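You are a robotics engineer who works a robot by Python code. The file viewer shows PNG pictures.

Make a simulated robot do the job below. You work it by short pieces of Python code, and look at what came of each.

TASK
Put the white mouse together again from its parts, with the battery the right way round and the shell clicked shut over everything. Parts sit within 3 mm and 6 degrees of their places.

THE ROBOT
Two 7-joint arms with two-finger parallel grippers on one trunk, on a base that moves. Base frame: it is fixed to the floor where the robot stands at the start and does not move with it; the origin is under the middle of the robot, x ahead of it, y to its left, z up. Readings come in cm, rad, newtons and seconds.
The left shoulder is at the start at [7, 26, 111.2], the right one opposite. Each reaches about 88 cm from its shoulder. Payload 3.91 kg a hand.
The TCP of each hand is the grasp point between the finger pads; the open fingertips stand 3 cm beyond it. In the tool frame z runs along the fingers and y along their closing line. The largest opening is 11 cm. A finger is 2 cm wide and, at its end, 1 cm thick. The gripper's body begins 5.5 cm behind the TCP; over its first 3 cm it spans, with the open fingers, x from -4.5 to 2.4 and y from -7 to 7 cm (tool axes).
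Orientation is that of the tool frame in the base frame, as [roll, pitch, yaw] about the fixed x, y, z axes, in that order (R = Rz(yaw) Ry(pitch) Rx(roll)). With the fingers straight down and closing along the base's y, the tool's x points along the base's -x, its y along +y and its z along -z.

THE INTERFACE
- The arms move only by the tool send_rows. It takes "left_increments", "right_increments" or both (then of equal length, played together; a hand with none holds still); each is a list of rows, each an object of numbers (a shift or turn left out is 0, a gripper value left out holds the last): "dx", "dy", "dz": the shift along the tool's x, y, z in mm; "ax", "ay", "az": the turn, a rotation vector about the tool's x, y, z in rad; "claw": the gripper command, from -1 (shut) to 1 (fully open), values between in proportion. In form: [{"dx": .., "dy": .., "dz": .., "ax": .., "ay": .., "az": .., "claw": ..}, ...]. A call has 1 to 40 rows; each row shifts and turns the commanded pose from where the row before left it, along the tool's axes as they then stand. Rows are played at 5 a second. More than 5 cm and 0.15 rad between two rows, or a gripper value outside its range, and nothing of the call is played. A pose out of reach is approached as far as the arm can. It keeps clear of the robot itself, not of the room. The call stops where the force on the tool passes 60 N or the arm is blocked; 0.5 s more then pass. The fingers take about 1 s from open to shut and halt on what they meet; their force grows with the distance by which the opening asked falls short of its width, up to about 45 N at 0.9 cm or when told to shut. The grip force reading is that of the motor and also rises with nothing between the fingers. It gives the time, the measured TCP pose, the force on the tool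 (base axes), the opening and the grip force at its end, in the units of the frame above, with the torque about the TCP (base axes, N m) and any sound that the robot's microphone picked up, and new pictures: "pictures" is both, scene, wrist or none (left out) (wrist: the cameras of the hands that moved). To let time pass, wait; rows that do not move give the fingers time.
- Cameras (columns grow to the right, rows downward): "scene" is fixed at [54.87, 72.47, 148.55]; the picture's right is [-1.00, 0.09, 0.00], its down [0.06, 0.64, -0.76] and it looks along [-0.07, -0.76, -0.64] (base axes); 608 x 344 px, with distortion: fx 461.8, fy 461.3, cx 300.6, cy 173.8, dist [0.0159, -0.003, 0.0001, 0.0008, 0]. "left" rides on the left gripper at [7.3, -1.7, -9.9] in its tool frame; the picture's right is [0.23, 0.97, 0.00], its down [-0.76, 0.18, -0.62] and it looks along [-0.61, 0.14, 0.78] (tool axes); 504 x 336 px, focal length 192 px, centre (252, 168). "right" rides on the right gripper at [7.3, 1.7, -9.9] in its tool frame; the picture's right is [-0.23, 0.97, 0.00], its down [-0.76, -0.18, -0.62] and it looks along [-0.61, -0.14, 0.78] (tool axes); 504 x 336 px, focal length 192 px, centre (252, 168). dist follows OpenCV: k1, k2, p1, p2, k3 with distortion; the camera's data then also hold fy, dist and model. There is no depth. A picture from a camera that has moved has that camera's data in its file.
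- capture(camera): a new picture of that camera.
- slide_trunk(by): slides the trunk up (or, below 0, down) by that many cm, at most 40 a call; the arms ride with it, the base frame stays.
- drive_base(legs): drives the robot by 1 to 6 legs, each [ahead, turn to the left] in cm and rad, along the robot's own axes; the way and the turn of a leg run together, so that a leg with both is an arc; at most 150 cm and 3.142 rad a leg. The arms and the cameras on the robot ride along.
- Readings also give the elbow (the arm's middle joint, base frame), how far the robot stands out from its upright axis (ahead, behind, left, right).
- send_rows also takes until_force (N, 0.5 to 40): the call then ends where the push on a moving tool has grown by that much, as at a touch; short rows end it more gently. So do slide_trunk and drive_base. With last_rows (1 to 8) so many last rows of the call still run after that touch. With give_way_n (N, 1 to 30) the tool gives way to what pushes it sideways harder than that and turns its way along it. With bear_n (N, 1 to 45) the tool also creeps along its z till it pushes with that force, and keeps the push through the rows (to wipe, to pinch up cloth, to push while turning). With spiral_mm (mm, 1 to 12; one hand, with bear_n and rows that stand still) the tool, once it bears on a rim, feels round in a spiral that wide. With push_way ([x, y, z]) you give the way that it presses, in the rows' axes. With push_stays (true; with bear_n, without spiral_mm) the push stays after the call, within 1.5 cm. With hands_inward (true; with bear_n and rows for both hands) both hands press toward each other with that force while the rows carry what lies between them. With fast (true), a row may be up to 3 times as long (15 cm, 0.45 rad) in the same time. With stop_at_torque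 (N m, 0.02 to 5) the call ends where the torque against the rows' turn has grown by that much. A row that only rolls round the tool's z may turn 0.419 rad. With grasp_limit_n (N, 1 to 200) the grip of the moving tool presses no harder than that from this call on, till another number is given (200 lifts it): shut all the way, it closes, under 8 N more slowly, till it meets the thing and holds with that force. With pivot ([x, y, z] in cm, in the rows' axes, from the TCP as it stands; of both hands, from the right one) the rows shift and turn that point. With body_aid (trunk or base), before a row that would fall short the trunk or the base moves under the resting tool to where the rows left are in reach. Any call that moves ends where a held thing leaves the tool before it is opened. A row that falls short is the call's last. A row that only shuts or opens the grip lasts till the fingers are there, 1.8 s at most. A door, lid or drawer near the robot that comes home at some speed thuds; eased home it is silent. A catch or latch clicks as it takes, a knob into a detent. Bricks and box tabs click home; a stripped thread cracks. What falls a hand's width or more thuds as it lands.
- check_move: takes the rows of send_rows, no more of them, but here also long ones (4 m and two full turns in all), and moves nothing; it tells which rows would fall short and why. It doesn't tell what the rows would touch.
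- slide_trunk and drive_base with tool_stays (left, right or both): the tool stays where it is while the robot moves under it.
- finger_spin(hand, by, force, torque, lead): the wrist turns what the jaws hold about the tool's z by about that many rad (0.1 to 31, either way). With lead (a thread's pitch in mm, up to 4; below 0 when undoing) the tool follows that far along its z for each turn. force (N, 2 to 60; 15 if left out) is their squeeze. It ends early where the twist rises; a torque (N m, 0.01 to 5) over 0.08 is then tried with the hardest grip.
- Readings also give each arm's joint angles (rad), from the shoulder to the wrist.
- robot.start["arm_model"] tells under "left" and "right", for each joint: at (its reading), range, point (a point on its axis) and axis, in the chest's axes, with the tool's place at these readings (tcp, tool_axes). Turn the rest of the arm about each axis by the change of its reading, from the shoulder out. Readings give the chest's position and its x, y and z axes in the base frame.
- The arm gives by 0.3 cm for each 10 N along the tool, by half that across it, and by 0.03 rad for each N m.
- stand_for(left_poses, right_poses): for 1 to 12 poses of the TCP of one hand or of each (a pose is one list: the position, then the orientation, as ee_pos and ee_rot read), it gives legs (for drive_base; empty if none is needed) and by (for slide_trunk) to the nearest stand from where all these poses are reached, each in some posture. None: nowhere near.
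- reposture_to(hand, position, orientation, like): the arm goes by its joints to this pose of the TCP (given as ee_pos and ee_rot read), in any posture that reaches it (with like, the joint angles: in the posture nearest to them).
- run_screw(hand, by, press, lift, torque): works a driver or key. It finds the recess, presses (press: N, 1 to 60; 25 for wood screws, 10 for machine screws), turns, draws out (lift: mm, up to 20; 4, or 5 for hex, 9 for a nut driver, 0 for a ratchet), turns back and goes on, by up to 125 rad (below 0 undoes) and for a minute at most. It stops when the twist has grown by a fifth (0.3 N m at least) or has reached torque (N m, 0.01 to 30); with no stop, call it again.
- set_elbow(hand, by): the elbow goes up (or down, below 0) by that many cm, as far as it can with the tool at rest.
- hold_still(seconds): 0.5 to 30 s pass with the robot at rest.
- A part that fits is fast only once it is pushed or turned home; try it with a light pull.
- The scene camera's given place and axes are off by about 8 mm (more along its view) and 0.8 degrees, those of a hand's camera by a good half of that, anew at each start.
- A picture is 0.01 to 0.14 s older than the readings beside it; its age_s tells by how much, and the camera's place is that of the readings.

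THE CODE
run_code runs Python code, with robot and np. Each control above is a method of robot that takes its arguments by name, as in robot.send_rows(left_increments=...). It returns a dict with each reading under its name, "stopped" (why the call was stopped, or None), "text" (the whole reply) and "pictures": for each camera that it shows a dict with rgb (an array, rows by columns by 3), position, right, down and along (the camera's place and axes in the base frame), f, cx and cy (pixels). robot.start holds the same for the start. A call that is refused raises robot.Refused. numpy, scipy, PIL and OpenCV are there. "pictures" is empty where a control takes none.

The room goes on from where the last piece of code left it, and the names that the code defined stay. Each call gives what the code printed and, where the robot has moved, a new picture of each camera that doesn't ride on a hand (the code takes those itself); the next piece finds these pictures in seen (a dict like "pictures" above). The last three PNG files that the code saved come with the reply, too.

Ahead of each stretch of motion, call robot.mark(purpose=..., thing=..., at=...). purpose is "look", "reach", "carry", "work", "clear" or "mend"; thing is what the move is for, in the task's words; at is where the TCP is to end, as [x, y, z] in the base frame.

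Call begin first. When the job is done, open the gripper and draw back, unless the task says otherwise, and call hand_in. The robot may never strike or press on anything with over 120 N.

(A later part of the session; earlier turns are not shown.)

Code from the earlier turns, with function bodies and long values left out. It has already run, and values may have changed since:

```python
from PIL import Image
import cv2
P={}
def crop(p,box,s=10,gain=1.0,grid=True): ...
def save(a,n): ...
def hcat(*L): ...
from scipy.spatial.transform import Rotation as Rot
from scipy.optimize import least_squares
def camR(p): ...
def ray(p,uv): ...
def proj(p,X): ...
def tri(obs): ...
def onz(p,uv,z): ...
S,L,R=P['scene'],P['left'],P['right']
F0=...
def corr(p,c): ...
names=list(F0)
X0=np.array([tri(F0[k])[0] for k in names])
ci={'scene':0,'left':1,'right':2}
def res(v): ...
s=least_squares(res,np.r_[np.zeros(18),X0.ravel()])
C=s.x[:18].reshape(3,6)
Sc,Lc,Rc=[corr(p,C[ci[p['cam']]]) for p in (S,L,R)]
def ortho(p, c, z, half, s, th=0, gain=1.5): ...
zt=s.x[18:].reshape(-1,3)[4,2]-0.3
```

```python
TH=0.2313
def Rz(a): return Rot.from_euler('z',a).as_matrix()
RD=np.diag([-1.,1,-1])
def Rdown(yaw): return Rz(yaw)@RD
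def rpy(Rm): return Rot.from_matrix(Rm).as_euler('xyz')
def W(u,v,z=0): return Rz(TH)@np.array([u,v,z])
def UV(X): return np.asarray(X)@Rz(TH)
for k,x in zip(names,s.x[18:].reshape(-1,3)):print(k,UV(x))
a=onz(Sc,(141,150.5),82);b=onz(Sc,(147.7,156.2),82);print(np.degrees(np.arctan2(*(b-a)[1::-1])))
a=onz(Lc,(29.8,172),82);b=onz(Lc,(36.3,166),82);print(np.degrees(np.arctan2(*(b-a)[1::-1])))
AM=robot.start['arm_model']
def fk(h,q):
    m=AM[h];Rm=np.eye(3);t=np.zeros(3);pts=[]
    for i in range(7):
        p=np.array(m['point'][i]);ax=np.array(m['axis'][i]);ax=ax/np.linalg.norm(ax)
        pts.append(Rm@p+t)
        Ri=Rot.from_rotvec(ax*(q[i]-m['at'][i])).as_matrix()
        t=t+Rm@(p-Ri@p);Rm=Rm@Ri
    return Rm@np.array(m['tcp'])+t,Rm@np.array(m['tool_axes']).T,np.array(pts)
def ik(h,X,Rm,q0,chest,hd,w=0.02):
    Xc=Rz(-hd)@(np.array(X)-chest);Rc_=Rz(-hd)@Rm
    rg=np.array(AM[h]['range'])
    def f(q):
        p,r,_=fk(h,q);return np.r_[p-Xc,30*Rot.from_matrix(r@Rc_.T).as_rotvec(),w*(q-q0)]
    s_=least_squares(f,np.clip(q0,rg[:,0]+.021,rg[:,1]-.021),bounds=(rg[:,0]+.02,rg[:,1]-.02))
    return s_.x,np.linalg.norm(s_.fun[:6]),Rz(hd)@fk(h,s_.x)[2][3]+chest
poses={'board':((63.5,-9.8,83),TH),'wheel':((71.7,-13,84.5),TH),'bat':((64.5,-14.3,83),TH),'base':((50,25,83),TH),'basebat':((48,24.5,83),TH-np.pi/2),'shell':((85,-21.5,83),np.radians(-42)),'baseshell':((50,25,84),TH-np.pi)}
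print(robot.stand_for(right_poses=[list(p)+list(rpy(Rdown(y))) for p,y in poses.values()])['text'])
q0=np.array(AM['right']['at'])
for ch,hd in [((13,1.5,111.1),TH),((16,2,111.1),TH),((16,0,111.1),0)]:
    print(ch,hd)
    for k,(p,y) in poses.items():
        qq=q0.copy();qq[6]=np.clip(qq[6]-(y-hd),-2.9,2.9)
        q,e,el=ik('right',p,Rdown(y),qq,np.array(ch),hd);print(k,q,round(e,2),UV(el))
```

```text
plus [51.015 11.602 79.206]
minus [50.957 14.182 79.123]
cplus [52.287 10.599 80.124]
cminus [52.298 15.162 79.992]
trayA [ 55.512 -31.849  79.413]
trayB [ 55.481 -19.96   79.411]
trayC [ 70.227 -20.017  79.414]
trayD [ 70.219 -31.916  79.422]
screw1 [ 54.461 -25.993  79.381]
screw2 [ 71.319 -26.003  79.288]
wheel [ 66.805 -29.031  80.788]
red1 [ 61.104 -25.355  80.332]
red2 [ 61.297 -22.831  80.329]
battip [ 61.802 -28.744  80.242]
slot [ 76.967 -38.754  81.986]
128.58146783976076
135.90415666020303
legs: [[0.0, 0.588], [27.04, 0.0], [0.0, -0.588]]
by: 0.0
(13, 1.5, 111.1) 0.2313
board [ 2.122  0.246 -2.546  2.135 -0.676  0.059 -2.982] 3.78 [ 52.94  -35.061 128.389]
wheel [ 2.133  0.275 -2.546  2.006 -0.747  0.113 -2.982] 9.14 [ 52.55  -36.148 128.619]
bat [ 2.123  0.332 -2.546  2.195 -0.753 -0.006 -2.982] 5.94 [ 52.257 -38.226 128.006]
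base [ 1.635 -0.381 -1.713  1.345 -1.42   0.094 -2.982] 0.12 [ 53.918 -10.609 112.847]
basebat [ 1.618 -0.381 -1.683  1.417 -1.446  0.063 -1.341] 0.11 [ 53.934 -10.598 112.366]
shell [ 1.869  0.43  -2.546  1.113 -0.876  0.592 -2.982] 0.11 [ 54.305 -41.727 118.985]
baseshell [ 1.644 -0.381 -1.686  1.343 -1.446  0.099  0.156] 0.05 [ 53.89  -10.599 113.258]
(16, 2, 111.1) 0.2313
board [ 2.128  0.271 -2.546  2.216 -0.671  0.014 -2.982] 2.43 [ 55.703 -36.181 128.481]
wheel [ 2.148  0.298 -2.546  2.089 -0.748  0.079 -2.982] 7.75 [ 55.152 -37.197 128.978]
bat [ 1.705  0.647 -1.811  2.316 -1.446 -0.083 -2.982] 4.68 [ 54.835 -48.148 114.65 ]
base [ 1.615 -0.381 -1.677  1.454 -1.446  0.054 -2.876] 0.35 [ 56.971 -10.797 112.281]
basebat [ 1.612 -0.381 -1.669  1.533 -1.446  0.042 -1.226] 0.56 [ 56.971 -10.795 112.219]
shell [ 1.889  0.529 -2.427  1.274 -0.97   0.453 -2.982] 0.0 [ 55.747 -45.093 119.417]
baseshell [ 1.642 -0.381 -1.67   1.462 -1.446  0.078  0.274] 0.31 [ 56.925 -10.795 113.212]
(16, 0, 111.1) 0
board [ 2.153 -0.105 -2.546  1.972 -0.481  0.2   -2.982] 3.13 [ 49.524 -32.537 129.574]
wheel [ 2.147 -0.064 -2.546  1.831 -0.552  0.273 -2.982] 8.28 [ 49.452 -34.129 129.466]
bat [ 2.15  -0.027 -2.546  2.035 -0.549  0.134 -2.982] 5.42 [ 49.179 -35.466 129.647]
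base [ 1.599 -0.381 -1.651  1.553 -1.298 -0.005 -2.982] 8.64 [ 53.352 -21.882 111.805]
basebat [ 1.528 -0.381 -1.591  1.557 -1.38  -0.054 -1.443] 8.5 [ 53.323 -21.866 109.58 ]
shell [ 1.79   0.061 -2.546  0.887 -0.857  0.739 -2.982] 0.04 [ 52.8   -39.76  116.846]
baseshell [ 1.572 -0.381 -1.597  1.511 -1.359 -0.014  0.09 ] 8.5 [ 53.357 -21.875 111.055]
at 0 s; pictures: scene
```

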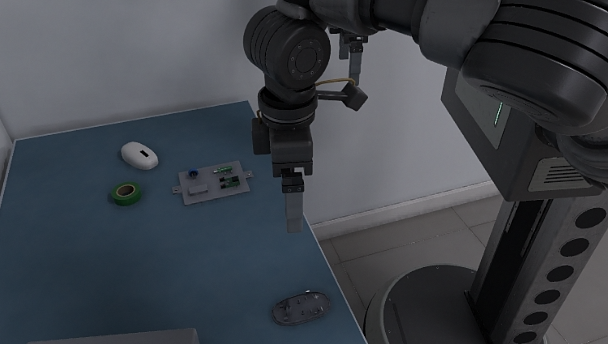

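```python
for uv in [(384,14),(384,5),(503,13)]: print('foot',UV(onz(Rc,uv,0)),UV(onz(Rc,uv,4)))
for uv in [(214,99),(188,165)]: print('foot2',UV(onz(Rc,uv,0)))
for uv in [(265,8),(240,1),(293,1)]: print('robot base',onz(Rc,uv,10),onz(Rc,uv,25))
def ikm(h,X,Rm,q0,chest,hd):
    Xc=Rz(-hd)@(np.array(X)-chest);Rc_=Rz(-hd)@Rm
    rg=np.array(AM[h]['range'])
    def f(q):
        p,r,_=fk(h,q);m=np.minimum(q-rg[:,0],rg[:,1]-q)
        return np.r_[p-Xc,30*Rot.from_matrix(r@Rc_.T).as_rotvec(),0.5*np.maximum(0,0.5-m),0.01*(q-q0)]
    s_=least_squares(f,np.clip(q0,rg[:,0]+.021,rg[:,1]-.021),bounds=(rg[:,0]+.02,rg[:,1]-.02),max_nfev=60)
    q=s_.x
    return q,np.linalg.norm(s_.fun[:6]),Rz(hd)@fk(h,q)[2][3]+chest,np.minimum(q-rg[:,0],rg[:,1]-q).min()
poses={'board':((63.5,-9.8,83),TH-np.pi),'wheel':((71.7,-13,84.5),TH-np.pi),'base':((50,25,83),TH-np.pi),'basebat':((48,24.5,83),TH-1.5*np.pi),'shell':((85,-21.5,83),np.radians(-48)),'shell2':((85,-21.5,83),np.radians(-228)),'base2':((50,25,83),TH-2*np.pi)}
for (u,v,z),hd in [((17,0,111.1),TH),((18,5,111.1),TH),((20,8,111.1),TH),((18,3,111.1),0.45),((18,3,120),0.45),((18,5,120),TH)]:
    print(u,v,z,hd)
    for k,(p,y) in poses.items():
        qq=q0.copy();qq[6]=np.clip(-3.8-(y-hd),-2.9,2.9)
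        q,e,el,m=ikm('right',p,Rdown(y),qq,W(u,v,z),hd);print('  ',k,q,round(e,2),UV(el),round(m,2))
```

```text
foot [53.155 37.277  0.   ] [52.185 35.341  4.   ]
foot [49.629 37.491  0.   ] [48.78  35.548  4.   ]
foot [78.129 87.6    0.   ] [76.299 83.93   4.   ]
foot2 [ 50.34  -56.798   0.   ]
foot2 [  83.353 -102.63     0.   ]
robot base [27.969 -6.418 10.   ] [28.068 -7.303 25.   ]
robot base [ 23.326 -16.133  10.   ] [ 24.081 -15.644  25.   ]
robot base [28.496  5.388 10.   ] [28.521  2.835 25.   ]
17 0 111.1 0.2313
   board [ 1.914  0.576 -2.165  2.203 -1.082  0.006 -0.029] 0.0 [ 55.755 -44.493 120.636] 0.31
   wheel [ 1.939  0.642 -2.187  1.92  -1.111  0.148 -0.35 ] 0.0 [ 54.3   -46.668 120.909] 0.36
   base [ 1.804 -0.381 -1.886  1.607 -1.16   0.202  0.425] 0.01 [ 57.306  -9.201 118.048] 0.02
   basebat [ 1.76  -0.381 -1.821  1.657 -1.236  0.148  2.041] 0.02 [ 57.524  -9.149 116.752] 0.02
   shell [ 1.87   0.596 -2.347  1.286 -1.047  0.399 -2.943] 0.01 [ 55.74  -45.419 118.634] 0.06
   shell2 [ 1.815  0.625 -2.209  1.254 -1.157  0.337  0.135] 0.0 [ 55.612 -46.148 117.103] 0.31
   base2 [ 1.564 -0.381 -1.692  1.169 -1.446  0.154  2.982] 7.95 [ 57.955  -9.081 110.491] 0.02
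18 5 111.1 0.2313
   board [ 1.929  0.729 -2.186  2.237 -1.119 -0.011 -0.147] 0.0 [ 53.625 -44.332 119.92 ] 0.28
   wheel [ 1.956  0.769 -2.202  1.931 -1.144  0.134 -0.467] 0.0 [ 52.481 -45.54  120.28 ] 0.32
   base [ 1.872 -0.284 -1.953  1.831 -1.049  0.165  0.532] 0.0 [ 59.237  -7.643 120.553] 0.12
   basebat [ 1.876 -0.301 -1.936  1.888 -1.051  0.141  2.172] 0.0 [ 58.969  -7.048 120.658] 0.1
   shell [ 1.928  0.636 -2.513  1.281 -0.937  0.468 -2.982] 0.01 [ 55.385 -42.039 119.792] 0.02
   shell2 [ 1.816  0.704 -2.215  1.212 -1.176  0.34   0.014] 0.0 [ 54.98  -43.614 116.693] 0.29
   base2 [ 1.572 -0.278 -1.71   1.307 -1.446  0.182  2.982] 9.86 [ 60.53   -7.689 110.721] 0.02
20 8 111.1 0.2313
   board [ 1.944  0.835 -2.201  2.297 -1.149 -0.036 -0.196] 0.0 [ 53.019 -44.393 119.36 ] 0.22
   wheel [ 1.976  0.867 -2.213  1.982 -1.172  0.11  -0.517] 0.0 [ 51.956 -45.262 119.811] 0.29
   base [ 1.88  -0.233 -1.95   1.982 -1.042  0.105  0.614] 0.0 [ 61.766  -6.475 121.025] 0.17
   basebat [ 1.882 -0.255 -1.933  2.036 -1.047  0.081  2.258] 0.0 [ 61.477  -5.662 121.054] 0.15
   shell [ 1.97   0.713 -2.546  1.36  -0.924  0.42  -2.982] 0.83 [ 55.404 -41.446 120.327] 0.02
   shell2 [ 1.832  0.786 -2.215  1.256 -1.187  0.313 -0.031] 0.0 [ 54.983 -43.048 116.681] 0.28
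   base2 [ 1.537 -0.158 -1.677  1.468 -1.446  0.148  2.982] 11.74 [ 63.836  -9.031 109.534] 0.02
18 3 111.1 0.45
   board [ 1.974  0.991 -2.227  2.444 -1.203 -0.092  0.011] 0.01 [ 58.208 -45.779 118.318] 0.07
   wheel [ 2.034  1.088 -2.228  2.146 -1.257  0.048 -0.356] 0.0 [ 55.556 -48.47  118.246] 0.21
   base [ 1.884 -0.134 -1.996  1.979 -1.026  0.11   0.724] 0.0 [ 63.624  -5.482 121.33 ] 0.27
   basebat [ 1.884 -0.16  -1.976  2.027 -1.031  0.088  2.366] 0.0 [ 63.179  -4.555 121.324] 0.24
   shell [ 2.038  1.034 -2.441  1.521 -1.121  0.254 -2.982] 0.01 [ 56.701 -47.316 118.488] 0.02
   shell2 [ 1.921  1.082 -2.216  1.492 -1.251  0.187  0.104] 0.0 [ 56.364 -48.173 116.208] 0.22
   base2 [ 1.54  -0.082 -1.697  1.352 -1.446  0.195  2.982] 13.48 [ 65.669  -6.759 109.581] 0.02
18 3 120 0.45
   board [ 1.637  0.983 -2.166  2.297 -1.126 -0.319 -0.123] 0.0 [ 59.603 -45.222 119.816] 0.22
   wheel [ 1.721  1.076 -2.155  2.039 -1.133 -0.133 -0.44 ] 0.0 [ 57.201 -47.807 121.353] 0.33
   base [ 1.649 -0.154 -2.075  1.859 -1.054 -0.066  0.624] 0.0 [ 64.718  -4.575 121.394] 0.25
   basebat [ 1.647 -0.183 -2.071  1.906 -1.06  -0.091  2.264] 0.0 [ 64.239  -3.599 121.311] 0.22
   shell [ 1.783  1.008 -2.397  1.435 -0.942  0.193 -2.982] 0.01 [ 58.592 -46.271 122.412] 0.02
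   shell2 [ 1.648  1.06  -2.129  1.403 -1.091  0.116  0.078] 0.0 [ 57.709 -47.326 119.974] 0.37
   base2 [ 1.199  0.007 -1.545  1.413 -1.446 -0.237  2.982] 10.6 [ 64.307 -10.448 106.335] 0.02
18 5 120 0.2313
   board [ 1.657  0.723 -2.151  2.11  -1.081 -0.202 -0.253] 0.0 [ 55.11  -44.107 120.917] 0.39
   wheel [ 1.706  0.764 -2.147  1.832 -1.08  -0.025 -0.538] 0.0 [ 54.061 -45.328 122.263] 0.39
   base [ 1.63  -0.306 -2.04   1.71  -1.081 -0.009  0.429] 0.0 [ 60.256  -6.992 120.693] 0.1
   basebat [ 1.628 -0.323 -2.034  1.767 -1.087 -0.037  2.068] 0.0 [ 60.01   -6.387 120.644] 0.08
   shell [ 1.722  0.617 -2.48   1.179 -0.825  0.402 -2.982] 0.01 [ 56.944 -41.371 122.409] 0.02
   shell2 [ 1.601  0.682 -2.14   1.1   -1.08   0.261 -0.025] 0.0 [ 56.028 -42.863 119.265] 0.39
   base2 [ 1.279 -0.218 -1.652  1.323 -1.446 -0.175  2.982] 7.3 [ 59.649  -9.819 109.323] 0.02
at 0 s; pictures: none, as the robot has not moved
```

```python
poses={'board':((63.5,-9.8,83),TH-np.pi),'base':((50,25,83),TH-np.pi),'basehi':((50,25,92),TH-np.pi),'basebat':((48,24.5,83),TH-1.5*np.pi),'shell':((85,-21.5,83),np.radians(-48)),'shellb':((85,-21.5,83),np.radians(-43)),'shellhi':((85,-21.5,91),np.radians(-48))}
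for (u,v,z),hd in [((18,0,111.1),0.46),((22,0,111.1),0.46),((22,-1,111.1),0.37),((24,-1,111.1),0.37),((22,-3,111.1),0.5)]:
    print(u,v,z,hd)
    for k,(p,y) in poses.items():
        qq=q0.copy();qq[6]=np.clip(-3.0-(y-hd),-2.9,2.9)
        q,e,el,m=ikm('right',p,Rdown(y),qq,W(u,v,z),hd);print('  ',k,q,round(e,2),UV(el),round(m,2))
    q,e,el,m=ikm('left',W(56,31,85),Rdown(TH-0.35),np.array(AM['left']['at']),W(u,v,z),hd);print('   L',q,round(e,2),UV(el),round(m,2))
```

```text
18 0 111.1 0.46
   board [ 1.959  0.895 -2.221  2.458 -1.169 -0.103  0.121] 0.01 [ 60.813 -45.471 119.066] 0.06
   base [ 1.876 -0.188 -1.985  1.886 -1.035  0.147  0.708] 0.0 [ 62.873  -6.161 120.941] 0.21
   basehi [ 2.097 -0.145 -1.901  1.928 -1.009  0.351  0.744] 0.0 [ 60.479  -8.244 128.828] 0.26
   basebat [ 1.878 -0.212 -1.966  1.932 -1.039  0.126  2.346] 0.0 [ 62.392  -5.327 120.977] 0.19
   shell [ 1.967  1.046 -2.292  1.57  -1.197  0.195 -2.925] 0.01 [ 57.462 -49.966 117.317] 0.08
   shellb [ 2.033  1.016 -2.419  1.585 -1.12   0.231 -2.982] 0.01 [ 57.656 -49.4   118.69 ] 0.02
   shellhi [ 2.197  1.016 -2.374  1.589 -1.314  0.309 -2.931] 0.01 [ 56.169 -49.703 122.056] 0.07
   L [ 1.96   0.502 -2.152  2.155 -1.068  0.082  2.566] 0.0 [ 46.936  49.791 122.609] 0.36
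22 0 111.1 0.46
   board [ 2.11   0.763 -2.546  2.493 -0.903 -0.147  0.132] 2.21 [ 65.486 -42.165 123.557] 0.02
   base [ 1.88  -0.24  -1.949  1.97  -1.043  0.11   0.839] 0.0 [ 65.843  -4.418 120.984] 0.16
   basehi [ 2.107 -0.186 -1.842  2.013 -1.009  0.321  0.876] 0.0 [ 63.548  -6.859 129.101] 0.22
   basebat [ 1.882 -0.271 -1.93   2.009 -1.047  0.092  2.478] 0.0 [ 65.178  -3.387 120.985] 0.13
   shell [ 1.995  1.148 -2.259  1.745 -1.25   0.117 -2.858] 0.01 [ 58.815 -52.565 116.613] 0.14
   shellb [ 2.002  1.145 -2.27   1.746 -1.244  0.119 -2.943] 0.01 [ 58.829 -52.531 116.726] 0.06
   shellhi [ 2.25   1.119 -2.34   1.768 -1.378  0.245 -2.852] 0.01 [ 57.541 -52.406 121.071] 0.09
   L [ 1.976  0.535 -2.16   2.308 -1.067  0.02   2.667] 0.01 [ 50.018  50.741 122.879] 0.21
22 -1 111.1 0.37
   board [ 2.114  0.562 -2.546  2.493 -0.803 -0.173  0.196] 0.31 [ 64.337 -40.245 125.95 ] 0.02
   base [ 1.875 -0.336 -1.928  1.849 -1.055  0.156  0.741] 0.0 [ 63.585  -6.109 120.496] 0.07
   basehi [ 2.108 -0.285 -1.826  1.893 -1.015  0.361  0.781] 0.0 [ 61.222  -8.161 128.603] 0.12
   basebat [ 1.879 -0.362 -1.91   1.892 -1.057  0.138  2.379] 0.0 [ 63.012  -5.258 120.552] 0.04
   shell [ 1.95   0.965 -2.262  1.691 -1.174  0.167 -2.819] 0.0 [ 58.977 -52.151 117.969] 0.18
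   shellb [ 1.957  0.962 -2.276  1.692 -1.165  0.17  -2.904] 0.01 [ 58.999 -52.085 118.136] 0.1
   shellhi [ 2.175  0.939 -2.333  1.718 -1.269  0.302 -2.813] 0.01 [ 57.448 -51.82  123.067] 0.19
   L [ 1.997  0.678 -2.193  2.392 -1.1   -0.014  2.689] 0.01 [ 51.056  51.284 122.325] 0.12
24 -1 111.1 0.37
   board [ 2.097  0.556 -2.546  2.493 -0.796 -0.163  0.201] 1.92 [ 66.663 -39.984 125.49 ] 0.02
   base [ 1.879 -0.362 -1.911  1.889 -1.057  0.139  0.805] 0.0 [ 65.022  -5.271 120.547] 0.04
   basehi [ 2.116 -0.305 -1.798  1.934 -1.013  0.348  0.846] 0.0 [ 62.691  -7.492 128.778] 0.1
   basebat [ 1.849 -0.381 -1.864  1.924 -1.112  0.109  2.431] 0.01 [ 64.824  -4.572 119.589] 0.02
   shell [ 1.962  1.011 -2.251  1.777 -1.194  0.131 -2.784] 0.0 [ 59.775 -53.361 117.744] 0.22
   shellb [ 1.968  1.008 -2.262  1.778 -1.187  0.133 -2.869] 0.01 [ 59.794 -53.31  117.883] 0.13
   shellhi [ 2.198  0.985 -2.322  1.805 -1.292  0.273 -2.773] 0.01 [ 58.215 -53.074 122.777] 0.17
   L [ 2.008  0.685 -2.208  2.465 -1.094 -0.047  2.742] 0.01 [ 52.76   51.491 122.526] 0.05
22 -3 111.1 0.5
   board [ 2.093  0.687 -2.546  2.493 -0.86  -0.149  0.23 ] 2.86 [ 68.25  -40.749 124.046] 0.02
   base [ 1.876 -0.265 -1.949  1.895 -1.046  0.139  0.838] 0.0 [ 65.498  -4.857 120.756] 0.14
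   basehi [ 2.103 -0.215 -1.851  1.939 -1.013  0.346  0.876] 0.0 [ 63.324  -7.204 128.801] 0.19
   basebat [ 1.878 -0.295 -1.931  1.932 -1.05   0.123  2.475] 0.0 [ 64.789  -3.906 120.769] 0.11
   shell [ 1.998  1.172 -2.242  1.822 -1.266  0.089 -2.765] 0.0 [ 60.278 -54.637 116.373] 0.2
   shellb [ 2.004  1.17  -2.251  1.823 -1.262  0.091 -2.851] 0.01 [ 60.288 -54.612 116.464] 0.15
   shellhi [ 2.263  1.144 -2.322  1.849 -1.396  0.228 -2.754] 0.01 [ 58.986 -54.568 120.785] 0.07
   L [ 1.973  0.571 -2.165  2.249 -1.08   0.044  2.54 ] 0.0 [ 47.107  49.846 122.539] 0.26
at 0 s; pictures: none, as the robot has not moved
```

```python
robot.mark(purpose="reach",thing="circuit board",at=[55.7,4.4,106.2])
r=robot.drive_base(legs=[[17.5,0.41]]);print(r['text'])
ST=r
PICS={'S0':S,'L0':L,'R0':R}
for k,h in (('L0','left'),('R0','right')):
    PICS[k]['tcp']=np.array(robot.start[h+'_ee_pos']);PICS[k]['rot']=np.array(robot.start[h+'_ee_rot'])
def snap(c,name):
    r=robot.capture(camera=c);p=r['pictures'][c];p['cam']=c
    if c!='scene':
        src=r if c+'_ee_pos' in r else ST
        p['tcp']=np.array(src[c+'_ee_pos']);p['rot']=np.array(src[c+'_ee_rot']);p['open']=src[c+'_opening']
    PICS[name]=p;return p
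snap('right','R1');snap('left','L1');snap('scene','S1')
save(crop(PICS['R1'],(0,0,504,336),3,1.3),'a.png');save(crop(PICS['L1'],(0,0,504,336),3,1.2),'b.png')
```

```text
time: 2.3
left_ee_pos: [53.89, 47.68, 108.57]
left_ee_rot: [3.14, 0.001, -2.737]
left_ft_force: [-0.6, -0.5, 0.5]
left_ft_torque: [-0.02, -0.03, -0.01]
left_opening: 10.98
left_grip_force: 0.1
left_joint angles: [2.342, 0.52, -2.026, 1.71, -1.461, 0.641, 2.642]
left_elbow: [30.31, 55.3, 134.27]
right_ee_pos: [55.86, 4.11, 106.27]
right_ee_rot: [3.14, 0.001, -2.739]
right_ft_force: [0.8, 0.4, -0.3]
right_ft_torque: [-0.01, 0.04, -0.01]
right_opening: 11.0
right_grip_force: 0.1
right_joint angles: [2.238, 0.443, -1.538, 2.309, -1.365, 0.654, -2.765]
right_elbow: [64.86, -19.23, 133.09]
trunk travel left (down, up): [-62.2, 31.8]
robot x, y, heading: [17.23, 3.65, 0.403]
stands out: [56.4, 28.4, 50.2, 45.8]
chest position: [17.32, 3.46, 111.09]
chest axes: [[0.9195, 0.3931, 0.0002], [-0.3931, 0.9195, 0.0002], [-0.0001, -0.0003, 1.0]]
at 2 s; pictures: scene, a.png, b.png
```

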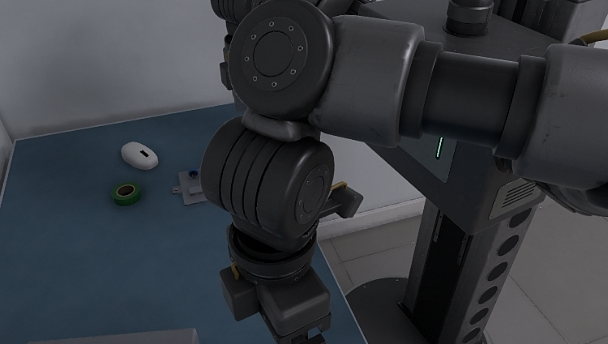

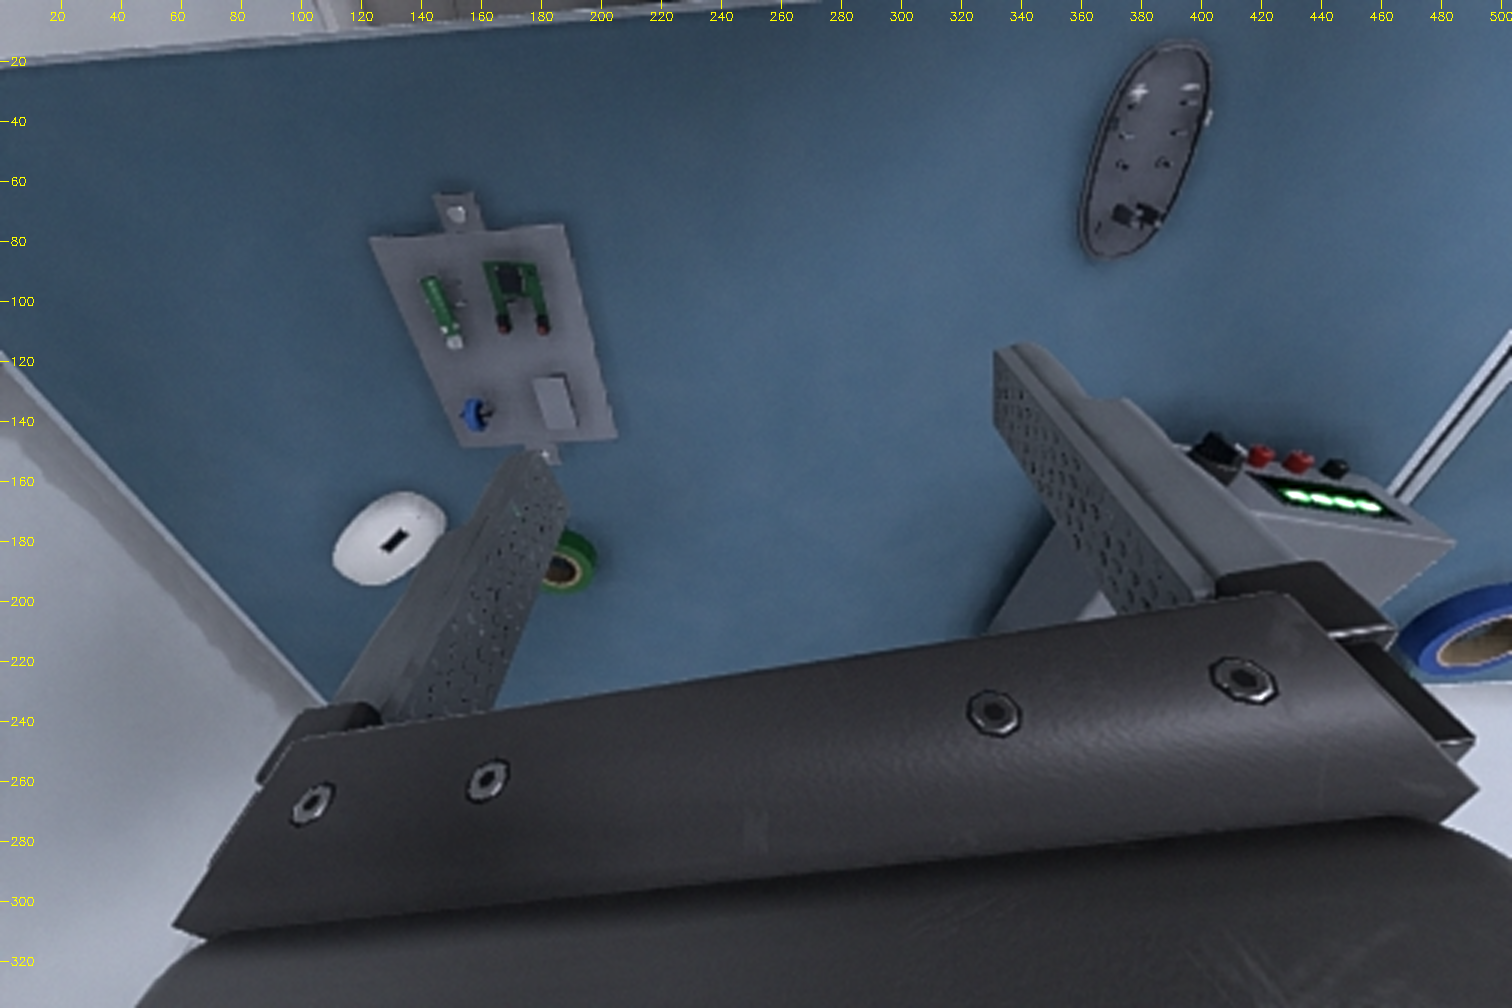

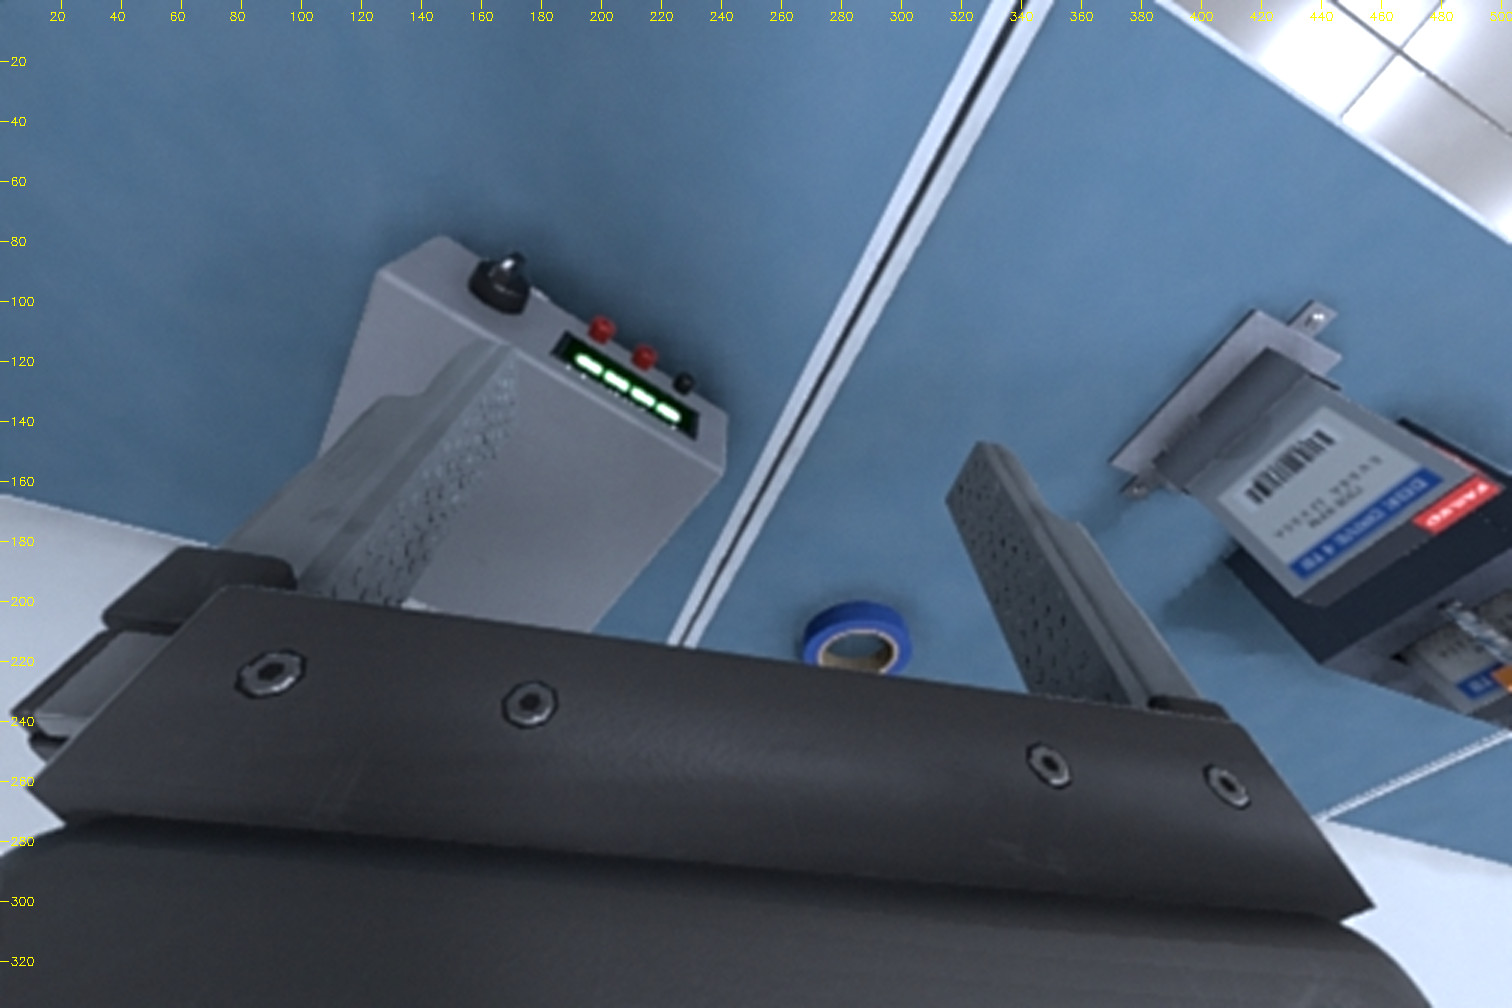

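```python
def pose(h,st=None):
    st=st or ST
    return np.array(st[h+'_ee_pos'],float),Rot.from_euler('xyz',st[h+'_ee_rot']).as_matrix()
MOUNT={}
for h,ks in (('left',['L0','L1']),('right',['R0','R1'])):
    for k in ks:
        p=PICS[k];Rt=Rot.from_euler('xyz',p['rot']).as_matrix()
        MOUNT[h]=(Rt.T@(p['position']-p['tcp']),Rt.T@camR(p));print(k,MOUNT[h][0],MOUNT[h][1].T.ravel())
def vcam(h,X,Rm):
    Rc_=Rm@MOUNT[h][1]
    return dict(position=X+Rm@MOUNT[h][0],right=Rc_[:,0],down=Rc_[:,1],along=Rc_[:,2],f=191.9,cx=252.,cy=168.)
tc=vcam('left',np.zeros(3),np.eye(3))
for uv in [(80,195),(413,242),(9,263),(458,302),(4,238)]: print(onz(tc,uv,-5.5))
for uv in [(172,116),(172,140),(326,148),(315,167)]: print(onz(tc,uv,3))
import itertools
G=np.array(list(itertools.product([-4.5,2.6],[-7.5,7.5],[-5.5,-12]))+list(itertools.product([-1,1],[-6.7,6.7],[3]))+list(itertools.product([5.5,10],[-4,0.5],[-8.3,-13.5]))+list(itertools.product([-6,6],[-6,6],[-15,-24])))
mask=np.zeros((336,504),np.uint8)
cv2.fillPoly(mask,[np.array([(4,4),(500,4),(500,230),(400,225),(335,140),(310,160),(300,205),(150,195),(180,140),(178,108),(150,108),(60,176),(4,200)])],1)
dt=cv2.distanceTransform(1-mask,cv2.DIST_L2,3)
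TG=np.array([W(u,v,z) for u,v,z in [(49.2,12.9,79),(59.8,12.9,79),(51,10.3,79),(51,15.5,79),(58,10.3,79),(58,15.5,79),(51,12.9,83),(58,12.9,83)]])
def ev(x):
    Rm=Rz(TH)@Rot.from_rotvec([x[3],x[4],0]).as_matrix()@Rdown(x[5]);X=W(*x[:3])
    g=UV(X+G@Rm.T);pen=np.maximum(0,np.where(g[:,2]>86,23.5,21.5)-g[:,1]).sum()+np.maximum(0,81.5-g[:,2]).sum()+np.maximum(0,g[:,0]-68)[g[:,2]<92].sum()
    c=vcam('left',X,Rm);uv=proj(c,TG);cl=np.clip(uv,0,[503,335])
    pen+=0.1*(np.abs(uv-cl).sum()+dt[cl[:,1].astype(int),cl[:,0].astype(int)].sum())
    B=W(54.5,12.9,80);J=np.array([proj(c,B+W(*d)*0.1)[0]-proj(c,B)[0] for d in np.eye(3)])
    n=np.linalg.norm(J,axis=1)
    return pen*2-(n[0]+0.6*n[1]+n[2])+0.5*(x[3]**2+x[4]**2),n,uv,UV(c['position'])
from scipy.optimize import differential_evolution
o=differential_evolution(lambda x:ev(x)[0],[(45,68),(20,40),(82,95),(-.7,.7),(-.7,.7),(-1.8,0.3)],seed=1,maxiter=80,popsize=12,tol=1e-4,polish=False)
print(o.x,*ev(o.x))
```

```text
L0 [ 7.421 -1.641 -9.939] [ 0.227  0.974  0.001 -0.761  0.178 -0.624 -0.607  0.141  0.782]
L1 [ 7.361 -1.701 -9.98 ] [ 0.229  0.973  0.001 -0.762  0.18  -0.622 -0.605  0.141  0.783]
R0 [ 7.201  1.901 -9.813] [-0.229  0.973  0.002 -0.76  -0.178 -0.625 -0.608 -0.145  0.78 ]
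R1 [ 7.119  1.703 -9.694] [-0.227  0.974 -0.    -0.762 -0.178 -0.623 -0.606 -0.141  0.782]
[ 1.441 -6.256 -5.5  ]
[ 1.541  6.747 -5.5  ]
[ -4.674 -11.182  -5.5  ]
[-4.039 15.057 -5.5  ]
[ -2.163 -10.193  -5.5  ]
[ 0.615 -5.98   3.   ]
[-1.402 -6.026  3.   ]
[0.663 5.912 3.   ]
[-1.322  5.882  3.   ]
[61.703 31.891 85.406  0.409 -0.384  0.128] -23613950.230582796 [  164051.958 39033711.905    31800.987] [[  900.483   681.762]
 [ -481.17    -83.062]
 [ 1103.193   671.977]
 [ 1971.473  1617.289]
 [-1627.798  -487.307]
 [ -392.317  -137.854]
 [  887.923   469.15 ]
 [-1564.196  -197.379]] [51.695 26.149 90.257]
at 2 s; pictures: none, as the robot has not moved
```

```python
def ev2(x):
    c,n,uv,cp=ev(x)
    if np.abs(uv-np.clip(uv,0,[503,335])).sum()>0: return 10+min(np.abs(uv-np.clip(uv,0,[503,335])).sum(),1e4)*0.01
    return c
for sd in (1,2):
    o=differential_evolution(ev2,[(45,68),(20,40),(82,95),(-.7,.7),(-.7,.7),(-1.8,0.3)],seed=sd,maxiter=100,popsize=12,tol=1e-4,polish=False)
    print(o.x,*ev(o.x))
for x in [(58,31.5,85,0,0,-0.4),(57,31.5,85,0,0,-0.3),(59,31.5,85,0,0,-0.5)]: print(x,*ev(x))
```

```text
[52.855 30.527 85.307 -0.151  0.28   0.207] -3.2706648659690045 [1.233 1.398 1.249] [[ 68.712   4.478]
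 [ 55.328 128.585]
 [ 32.101  12.885]
 [ 98.485  45.176]
 [ 27.515  98.087]
 [ 85.839 123.15 ]
 [  5.457   7.76 ]
 [  4.026 114.522]] [49.078 29.008 97.144]
[54.576 30.581 85.731 -0.11   0.31   0.111] -3.2194485718327237 [1.256 1.352 1.206] [[ 64.106   4.849]
 [ 61.357 131.778]
 [ 29.611  17.429]
 [ 96.273  42.542]
 [ 32.033 103.752]
 [ 90.524 123.07 ]
 [  4.228   8.395]
 [ 11.208 117.273]] [50.863 29.287 97.615]
(58, 31.5, 85, 0, 0, -0.4) 26.07911622219201 [1.491 1.035 1.206] [[-23.793  51.464]
 [ 81.39  166.21 ]
 [-27.324  83.946]
 [ 29.441  71.836]
 [ 45.869 155.785]
 [ 91.889 148.514]
 [-66.549  94.603]
 [ 32.669 178.85 ]] [50.558 32.8   94.98 ]
(57, 31.5, 85, 0, 0, -0.3) 27.663311791480886 [1.522 1.158 1.252] [[-25.704  35.38 ]
 [ 73.748 159.874]
 [-34.848  67.246]
 [ 30.618  61.871]
 [ 36.447 146.476]
 [ 87.467 143.34 ]
 [-73.754  78.28 ]
 [ 23.339 171.002]] [49.465 32.05  94.98 ]
(59, 31.5, 85, 0, 0, -0.5) 26.006373552777298 [1.453 0.924 1.163] [[-20.974  67.538]
 [ 88.427 172.125]
 [-19.505  99.902]
 [ 28.677  82.269]
 [ 54.75  164.444]
 [ 95.786 153.545]
 [-58.932 110.467]
 [ 41.267 186.219]] [51.724 33.536 94.98 ]
at 2 s; pictures: none, as the robot has not moved
```

```python
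def claw(w): return float(np.clip(w/5.5-1,-1,1))
def yawof(Rm): 
    M=Rm@RD; return np.arctan2(M[1,0]-M[0,1],M[0,0]+M[1,1])
def torows(X,Rm,Xs,Rs,cl=None):
    rows=[]
    for i,(x,r_) in enumerate(zip(Xs,Rs)):
        d=Rm.T@(x-X)*10;a=Rot.from_matrix(Rm.T@r_).as_rotvec()
        row=dict(dx=float(d[0]),dy=float(d[1]),dz=float(d[2]),ax=float(a[0]),ay=float(a[1]),az=float(a[2]))
        if cl is not None: row['claw']=float(cl[i])
        rows.append(row);X,Rm=x,r_
    return rows
def plan(h,Xt,Rt,via=(),turn=None,n=None,step=3.5,astep=0.14,start=None):
    """Bezier path through control points via; turn = signed yaw change if it matters."""
    X,Rm=start or pose(h)
    cp=np.array([X,*via,Xt],float)
    t=np.linspace(0,1,400);from math import comb
    k=len(cp)-1;B=sum(comb(k,i)*(t**i*(1-t)**(k-i))[:,None]*cp[i] for i in range(k+1))
    sl=np.r_[0,np.cumsum(np.linalg.norm(np.diff(B,axis=0),axis=1))]+t*1e-9
    dy=(yawof(Rt)-yawof(Rm)+np.pi)%(2*np.pi)-np.pi
    if turn is not None: dy+=2*np.pi*round((turn-dy)/(2*np.pi))
    rest=Rot.from_matrix((Rz(dy)@Rm).T@Rt).as_rotvec()
    ang=np.hypot(dy,np.linalg.norm(rest))
    m=n or 1
    while True:
        w=np.minimum(1,np.minimum(np.arange(1,m+1),np.arange(m,0,-1))/3.);w/=w.sum()
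        if w.max()*sl[-1]<=step and w.max()*ang<=astep:break
        m+=1
    f=np.cumsum(w)
    Xs=[np.array([np.interp(a*sl[-1],sl,B[:,j]) for j in range(3)]) for a in f]
    Rs=[Rz(dy*a)@Rm@Rot.from_rotvec(rest*a).as_matrix() for a in f]
    return Xs,Rs
def show(h='right'):
    X,Rm=pose(h);print(h,'uvz',UV(X),'yaw-TH',round(yawof(Rm)-TH,4),'z-axis',UV(Rm[:,2]),'F',UV(ST[h+'_ft_force']),'T',UV(ST[h+'_ft_torque']),'open',ST[h+'_opening'],'grip',ST[h+'_grip_force'],'\n  q',ST[h+'_joint angles'],'elbow',UV(ST[h+'_elbow']),'chest z',ST['chest position'][2],'stopped',ST['stopped'])
KNOWN=('time','left_','right_','trunk travel','robot x','stands out','chest ')
LOG=[]
def send(**kw):
    global ST
    ST=robot.send_rows(**kw);LOG.append((kw,ST))
    for l in ST['text'].splitlines():
        if not l.startswith(KNOWN) or 'mean' in l: print('>>',l)
    for h in ('left','right'):
        if h+'_increments' in kw: show(h)
    return ST
def go(h,Xt,Rt,w=None,via=(),turn=None,n=None,step=3.5,astep=0.14,**kw):
    Xs,Rs=plan(h,Xt,Rt,via,turn,n,step,astep)
    rows=torows(*pose(h),Xs,Rs,None if w is None else [claw(w)]*len(Xs))
    return send(**{h+'_increments':rows},**kw)
RW=Rdown(TH-np.pi)
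XL=W(54.3,31.2,85.7);RL=Rz(TH)@Rot.from_rotvec([-0.11,0.31,0]).as_matrix()@Rdown(0.11)
Xs,Rs=plan('right',W(59.3,-24.1,88.5),RW,via=[W(59,-23,98)],turn=-3.3)
rows=torows(*pose('right'),Xs,Rs);print(len(rows))
print(robot.check_move(right_increments=rows)['text'])
Xl,Rl=plan('left',XL,RL,n=16)
print(robot.check_move(left_increments=torows(*pose('left'),Xl,Rl))['text'])
print(UV(Xs[15]),yawof(Rs[15]),proj(vcam('right',Xs[15],Rs[15]),np.array([W(55.5,-20,79.4),W(55.5,-32,79.4),W(70,-20,79.4),W(70,-32,79.4)])))
```

```text
26
every row is in reach
every row is in reach
[ 58.344 -20.456  96.804] -1.6679603647748118 [[232.339  93.485]
 [273.281 154.506]
 [336.915  23.937]
 [361.151 111.087]]
at 2 s; pictures: scene
```

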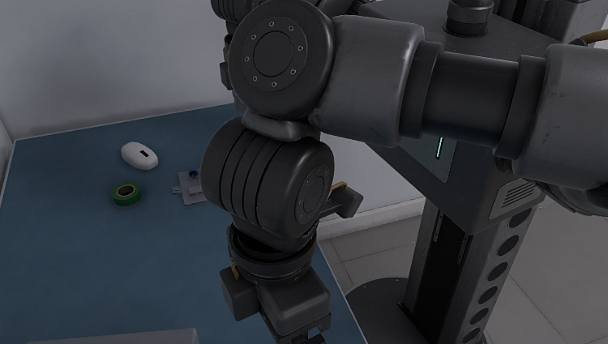

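```python
robot.mark(purpose="reach",thing="circuit board",at=list(map(float,Xs[15])))
send(right_increments=rows[:16],left_increments=torows(*pose('left'),Xl,Rl,[claw(3)]*16))
snap('right','R2');snap('left','L2')
save(crop(PICS['R2'],(0,0,504,336),3,1.3),'a.png');save(crop(PICS['L2'],(0,0,140,145),8,1.6),'b.png');save(crop(PICS['R2'],(220,10,380,170),7,1.6),'c.png')
```

```text
>> left joints allow a turn about the tool's z of: [5.934, -0.175]
>> right joints allow a turn about the tool's z of: [3.84, -1.92]
left uvz [54.313 31.262 85.77 ] yaw-TH 0.1094 z-axis [-0.302 -0.111 -0.947] F [-0.51   0.017  0.   ] T [-0.034 -0.013 -0.03 ] open 2.95 grip 0.2 
  q [1.932, 0.599, -2.152, 2.012, -1.129, 0.445, 2.855] elbow [ 47.261  50.439 121.34 ] chest z 111.1 stopped None
right uvz [ 58.664 -20.494  96.79 ] yaw-TH -1.8999 z-axis [-0.002  0.003 -1.   ] F [-0.16  -0.681 -0.4  ] T [-0.019 -0.037  0.02 ] open 11.0 grip 0.1 
  q [2.243, 0.742, -1.96, 2.459, -1.241, 0.37, -0.958] elbow [ 56.81  -44.026 128.79 ] chest z 111.1 stopped None
at 6 s; pictures: scene, a.png, b.png, c.png
```

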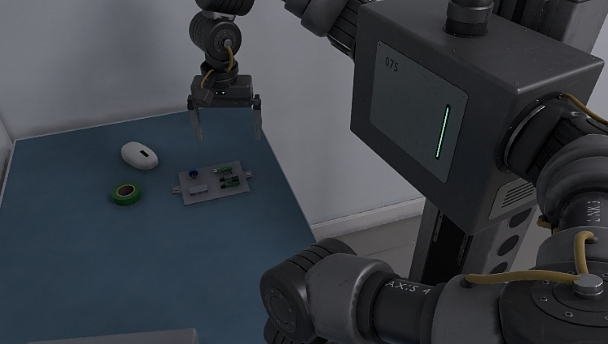

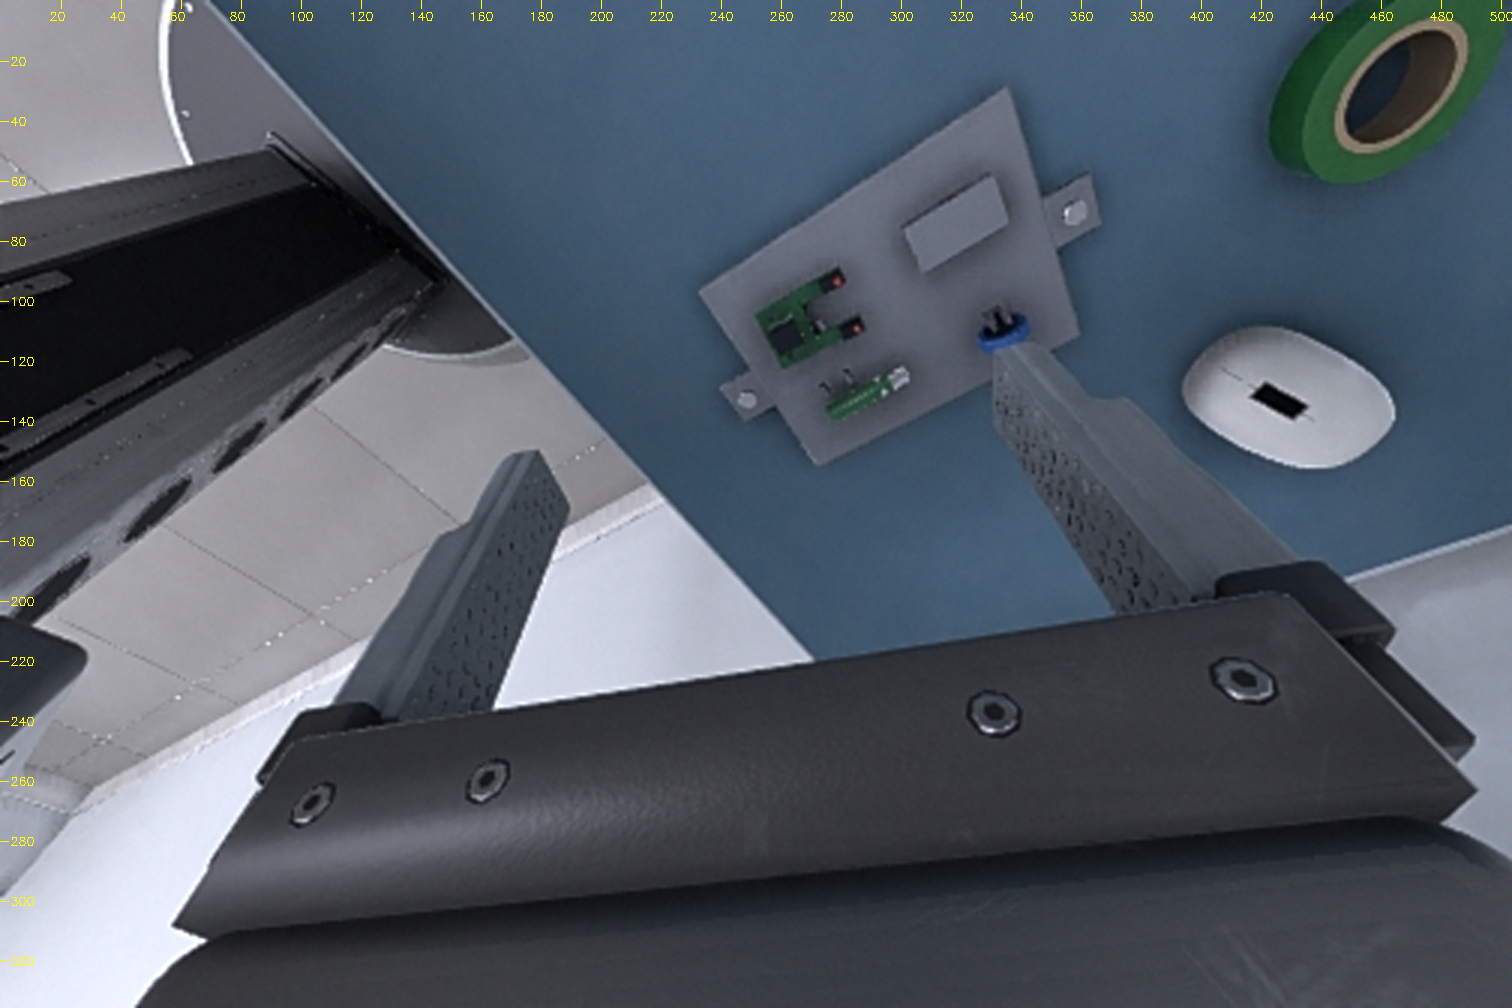

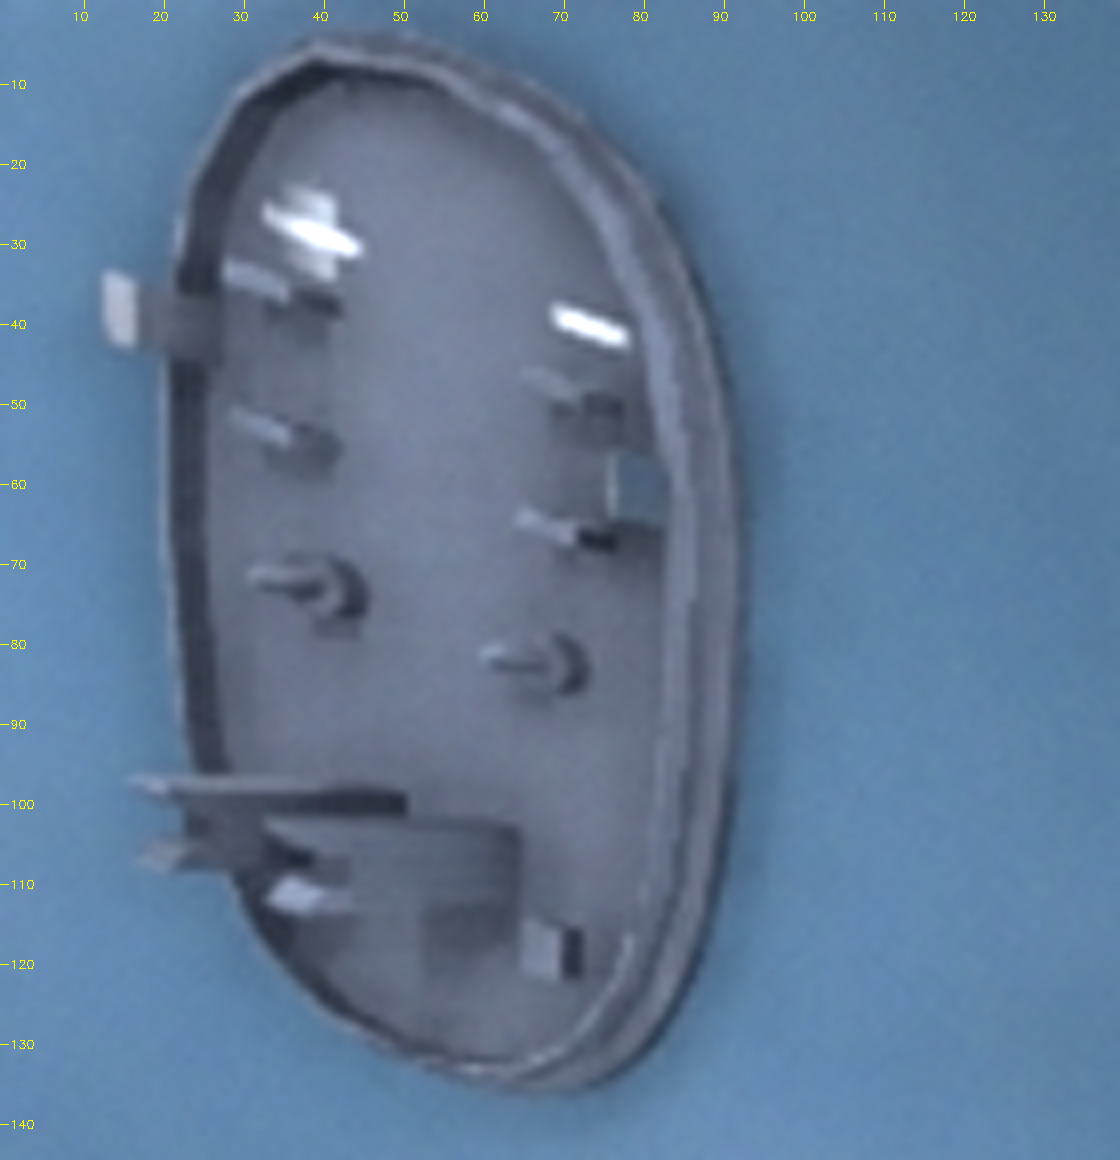

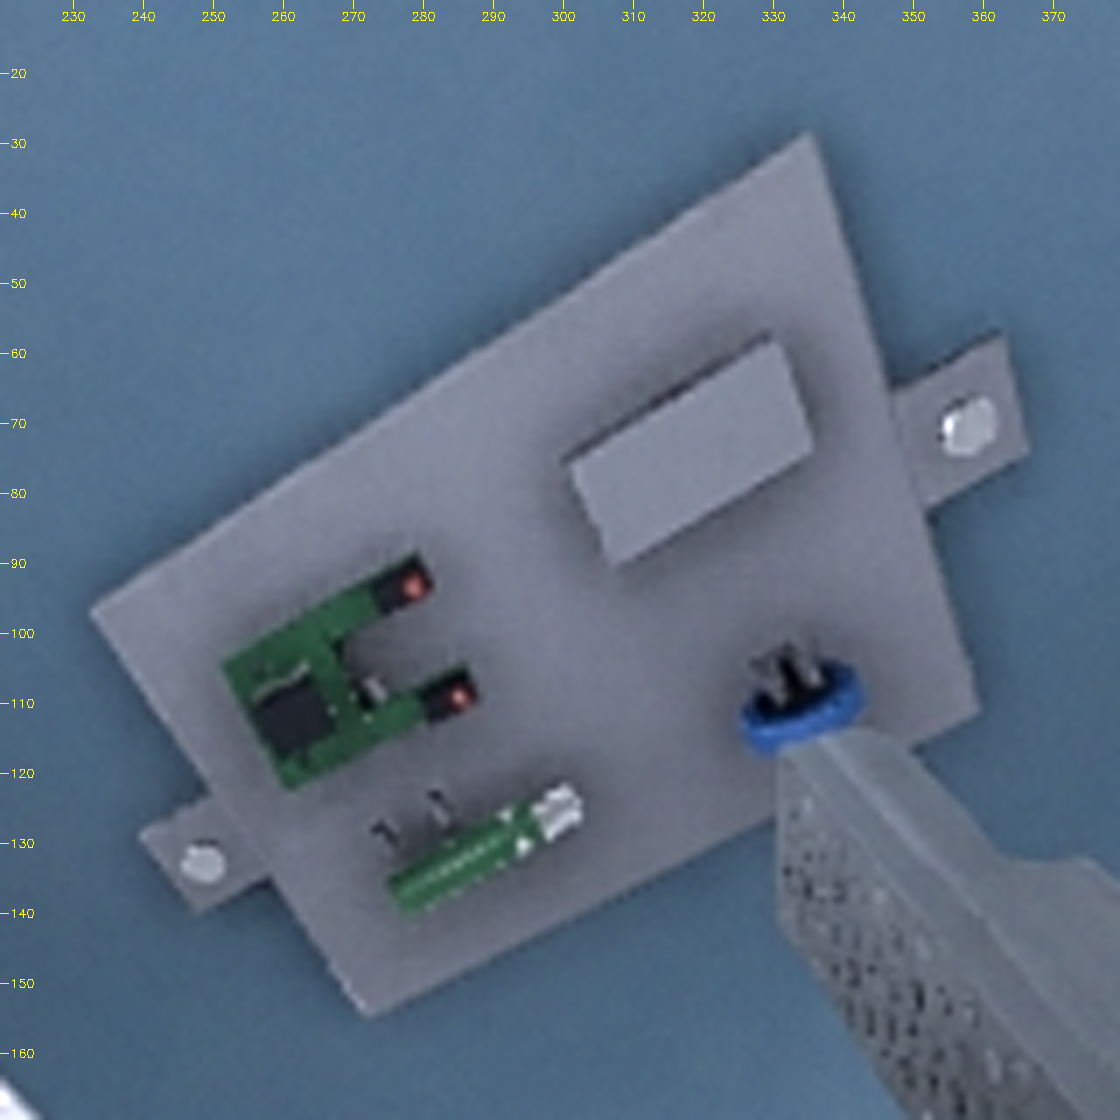

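```python
robot.mark(purpose="reach",thing="circuit board",at=list(map(float,W(59.3,-24.1,87))))
go('right',W(59.3,-24.1,87),RW,w=4.6,via=[W(59.3,-24,92)])
snap('right','R3')
save(crop(PICS['R3'],(0,0,504,336),3,1.3),'a.png');save(crop(PICS['R3'],(180,10,340,170),8,1.6),'c.png')
```

```text
>> right joints allow a turn about the tool's z of: [2.793, -3.142]
right uvz [ 59.023 -24.205  86.9  ] yaw-TH -3.1409 z-axis [ 0.001 -0.006 -1.   ] F [ 0.343 -0.286 -0.2  ] T [-0.053 -0.008  0.   ] open 4.6 grip 0.0 
  q [2.026, 0.819, -2.124, 2.445, -1.208, 0.04, 0.152] elbow [ 58.35  -45.909 122.18 ] chest z 111.09 stopped None
at 9 s; pictures: scene, a.png, c.png
```

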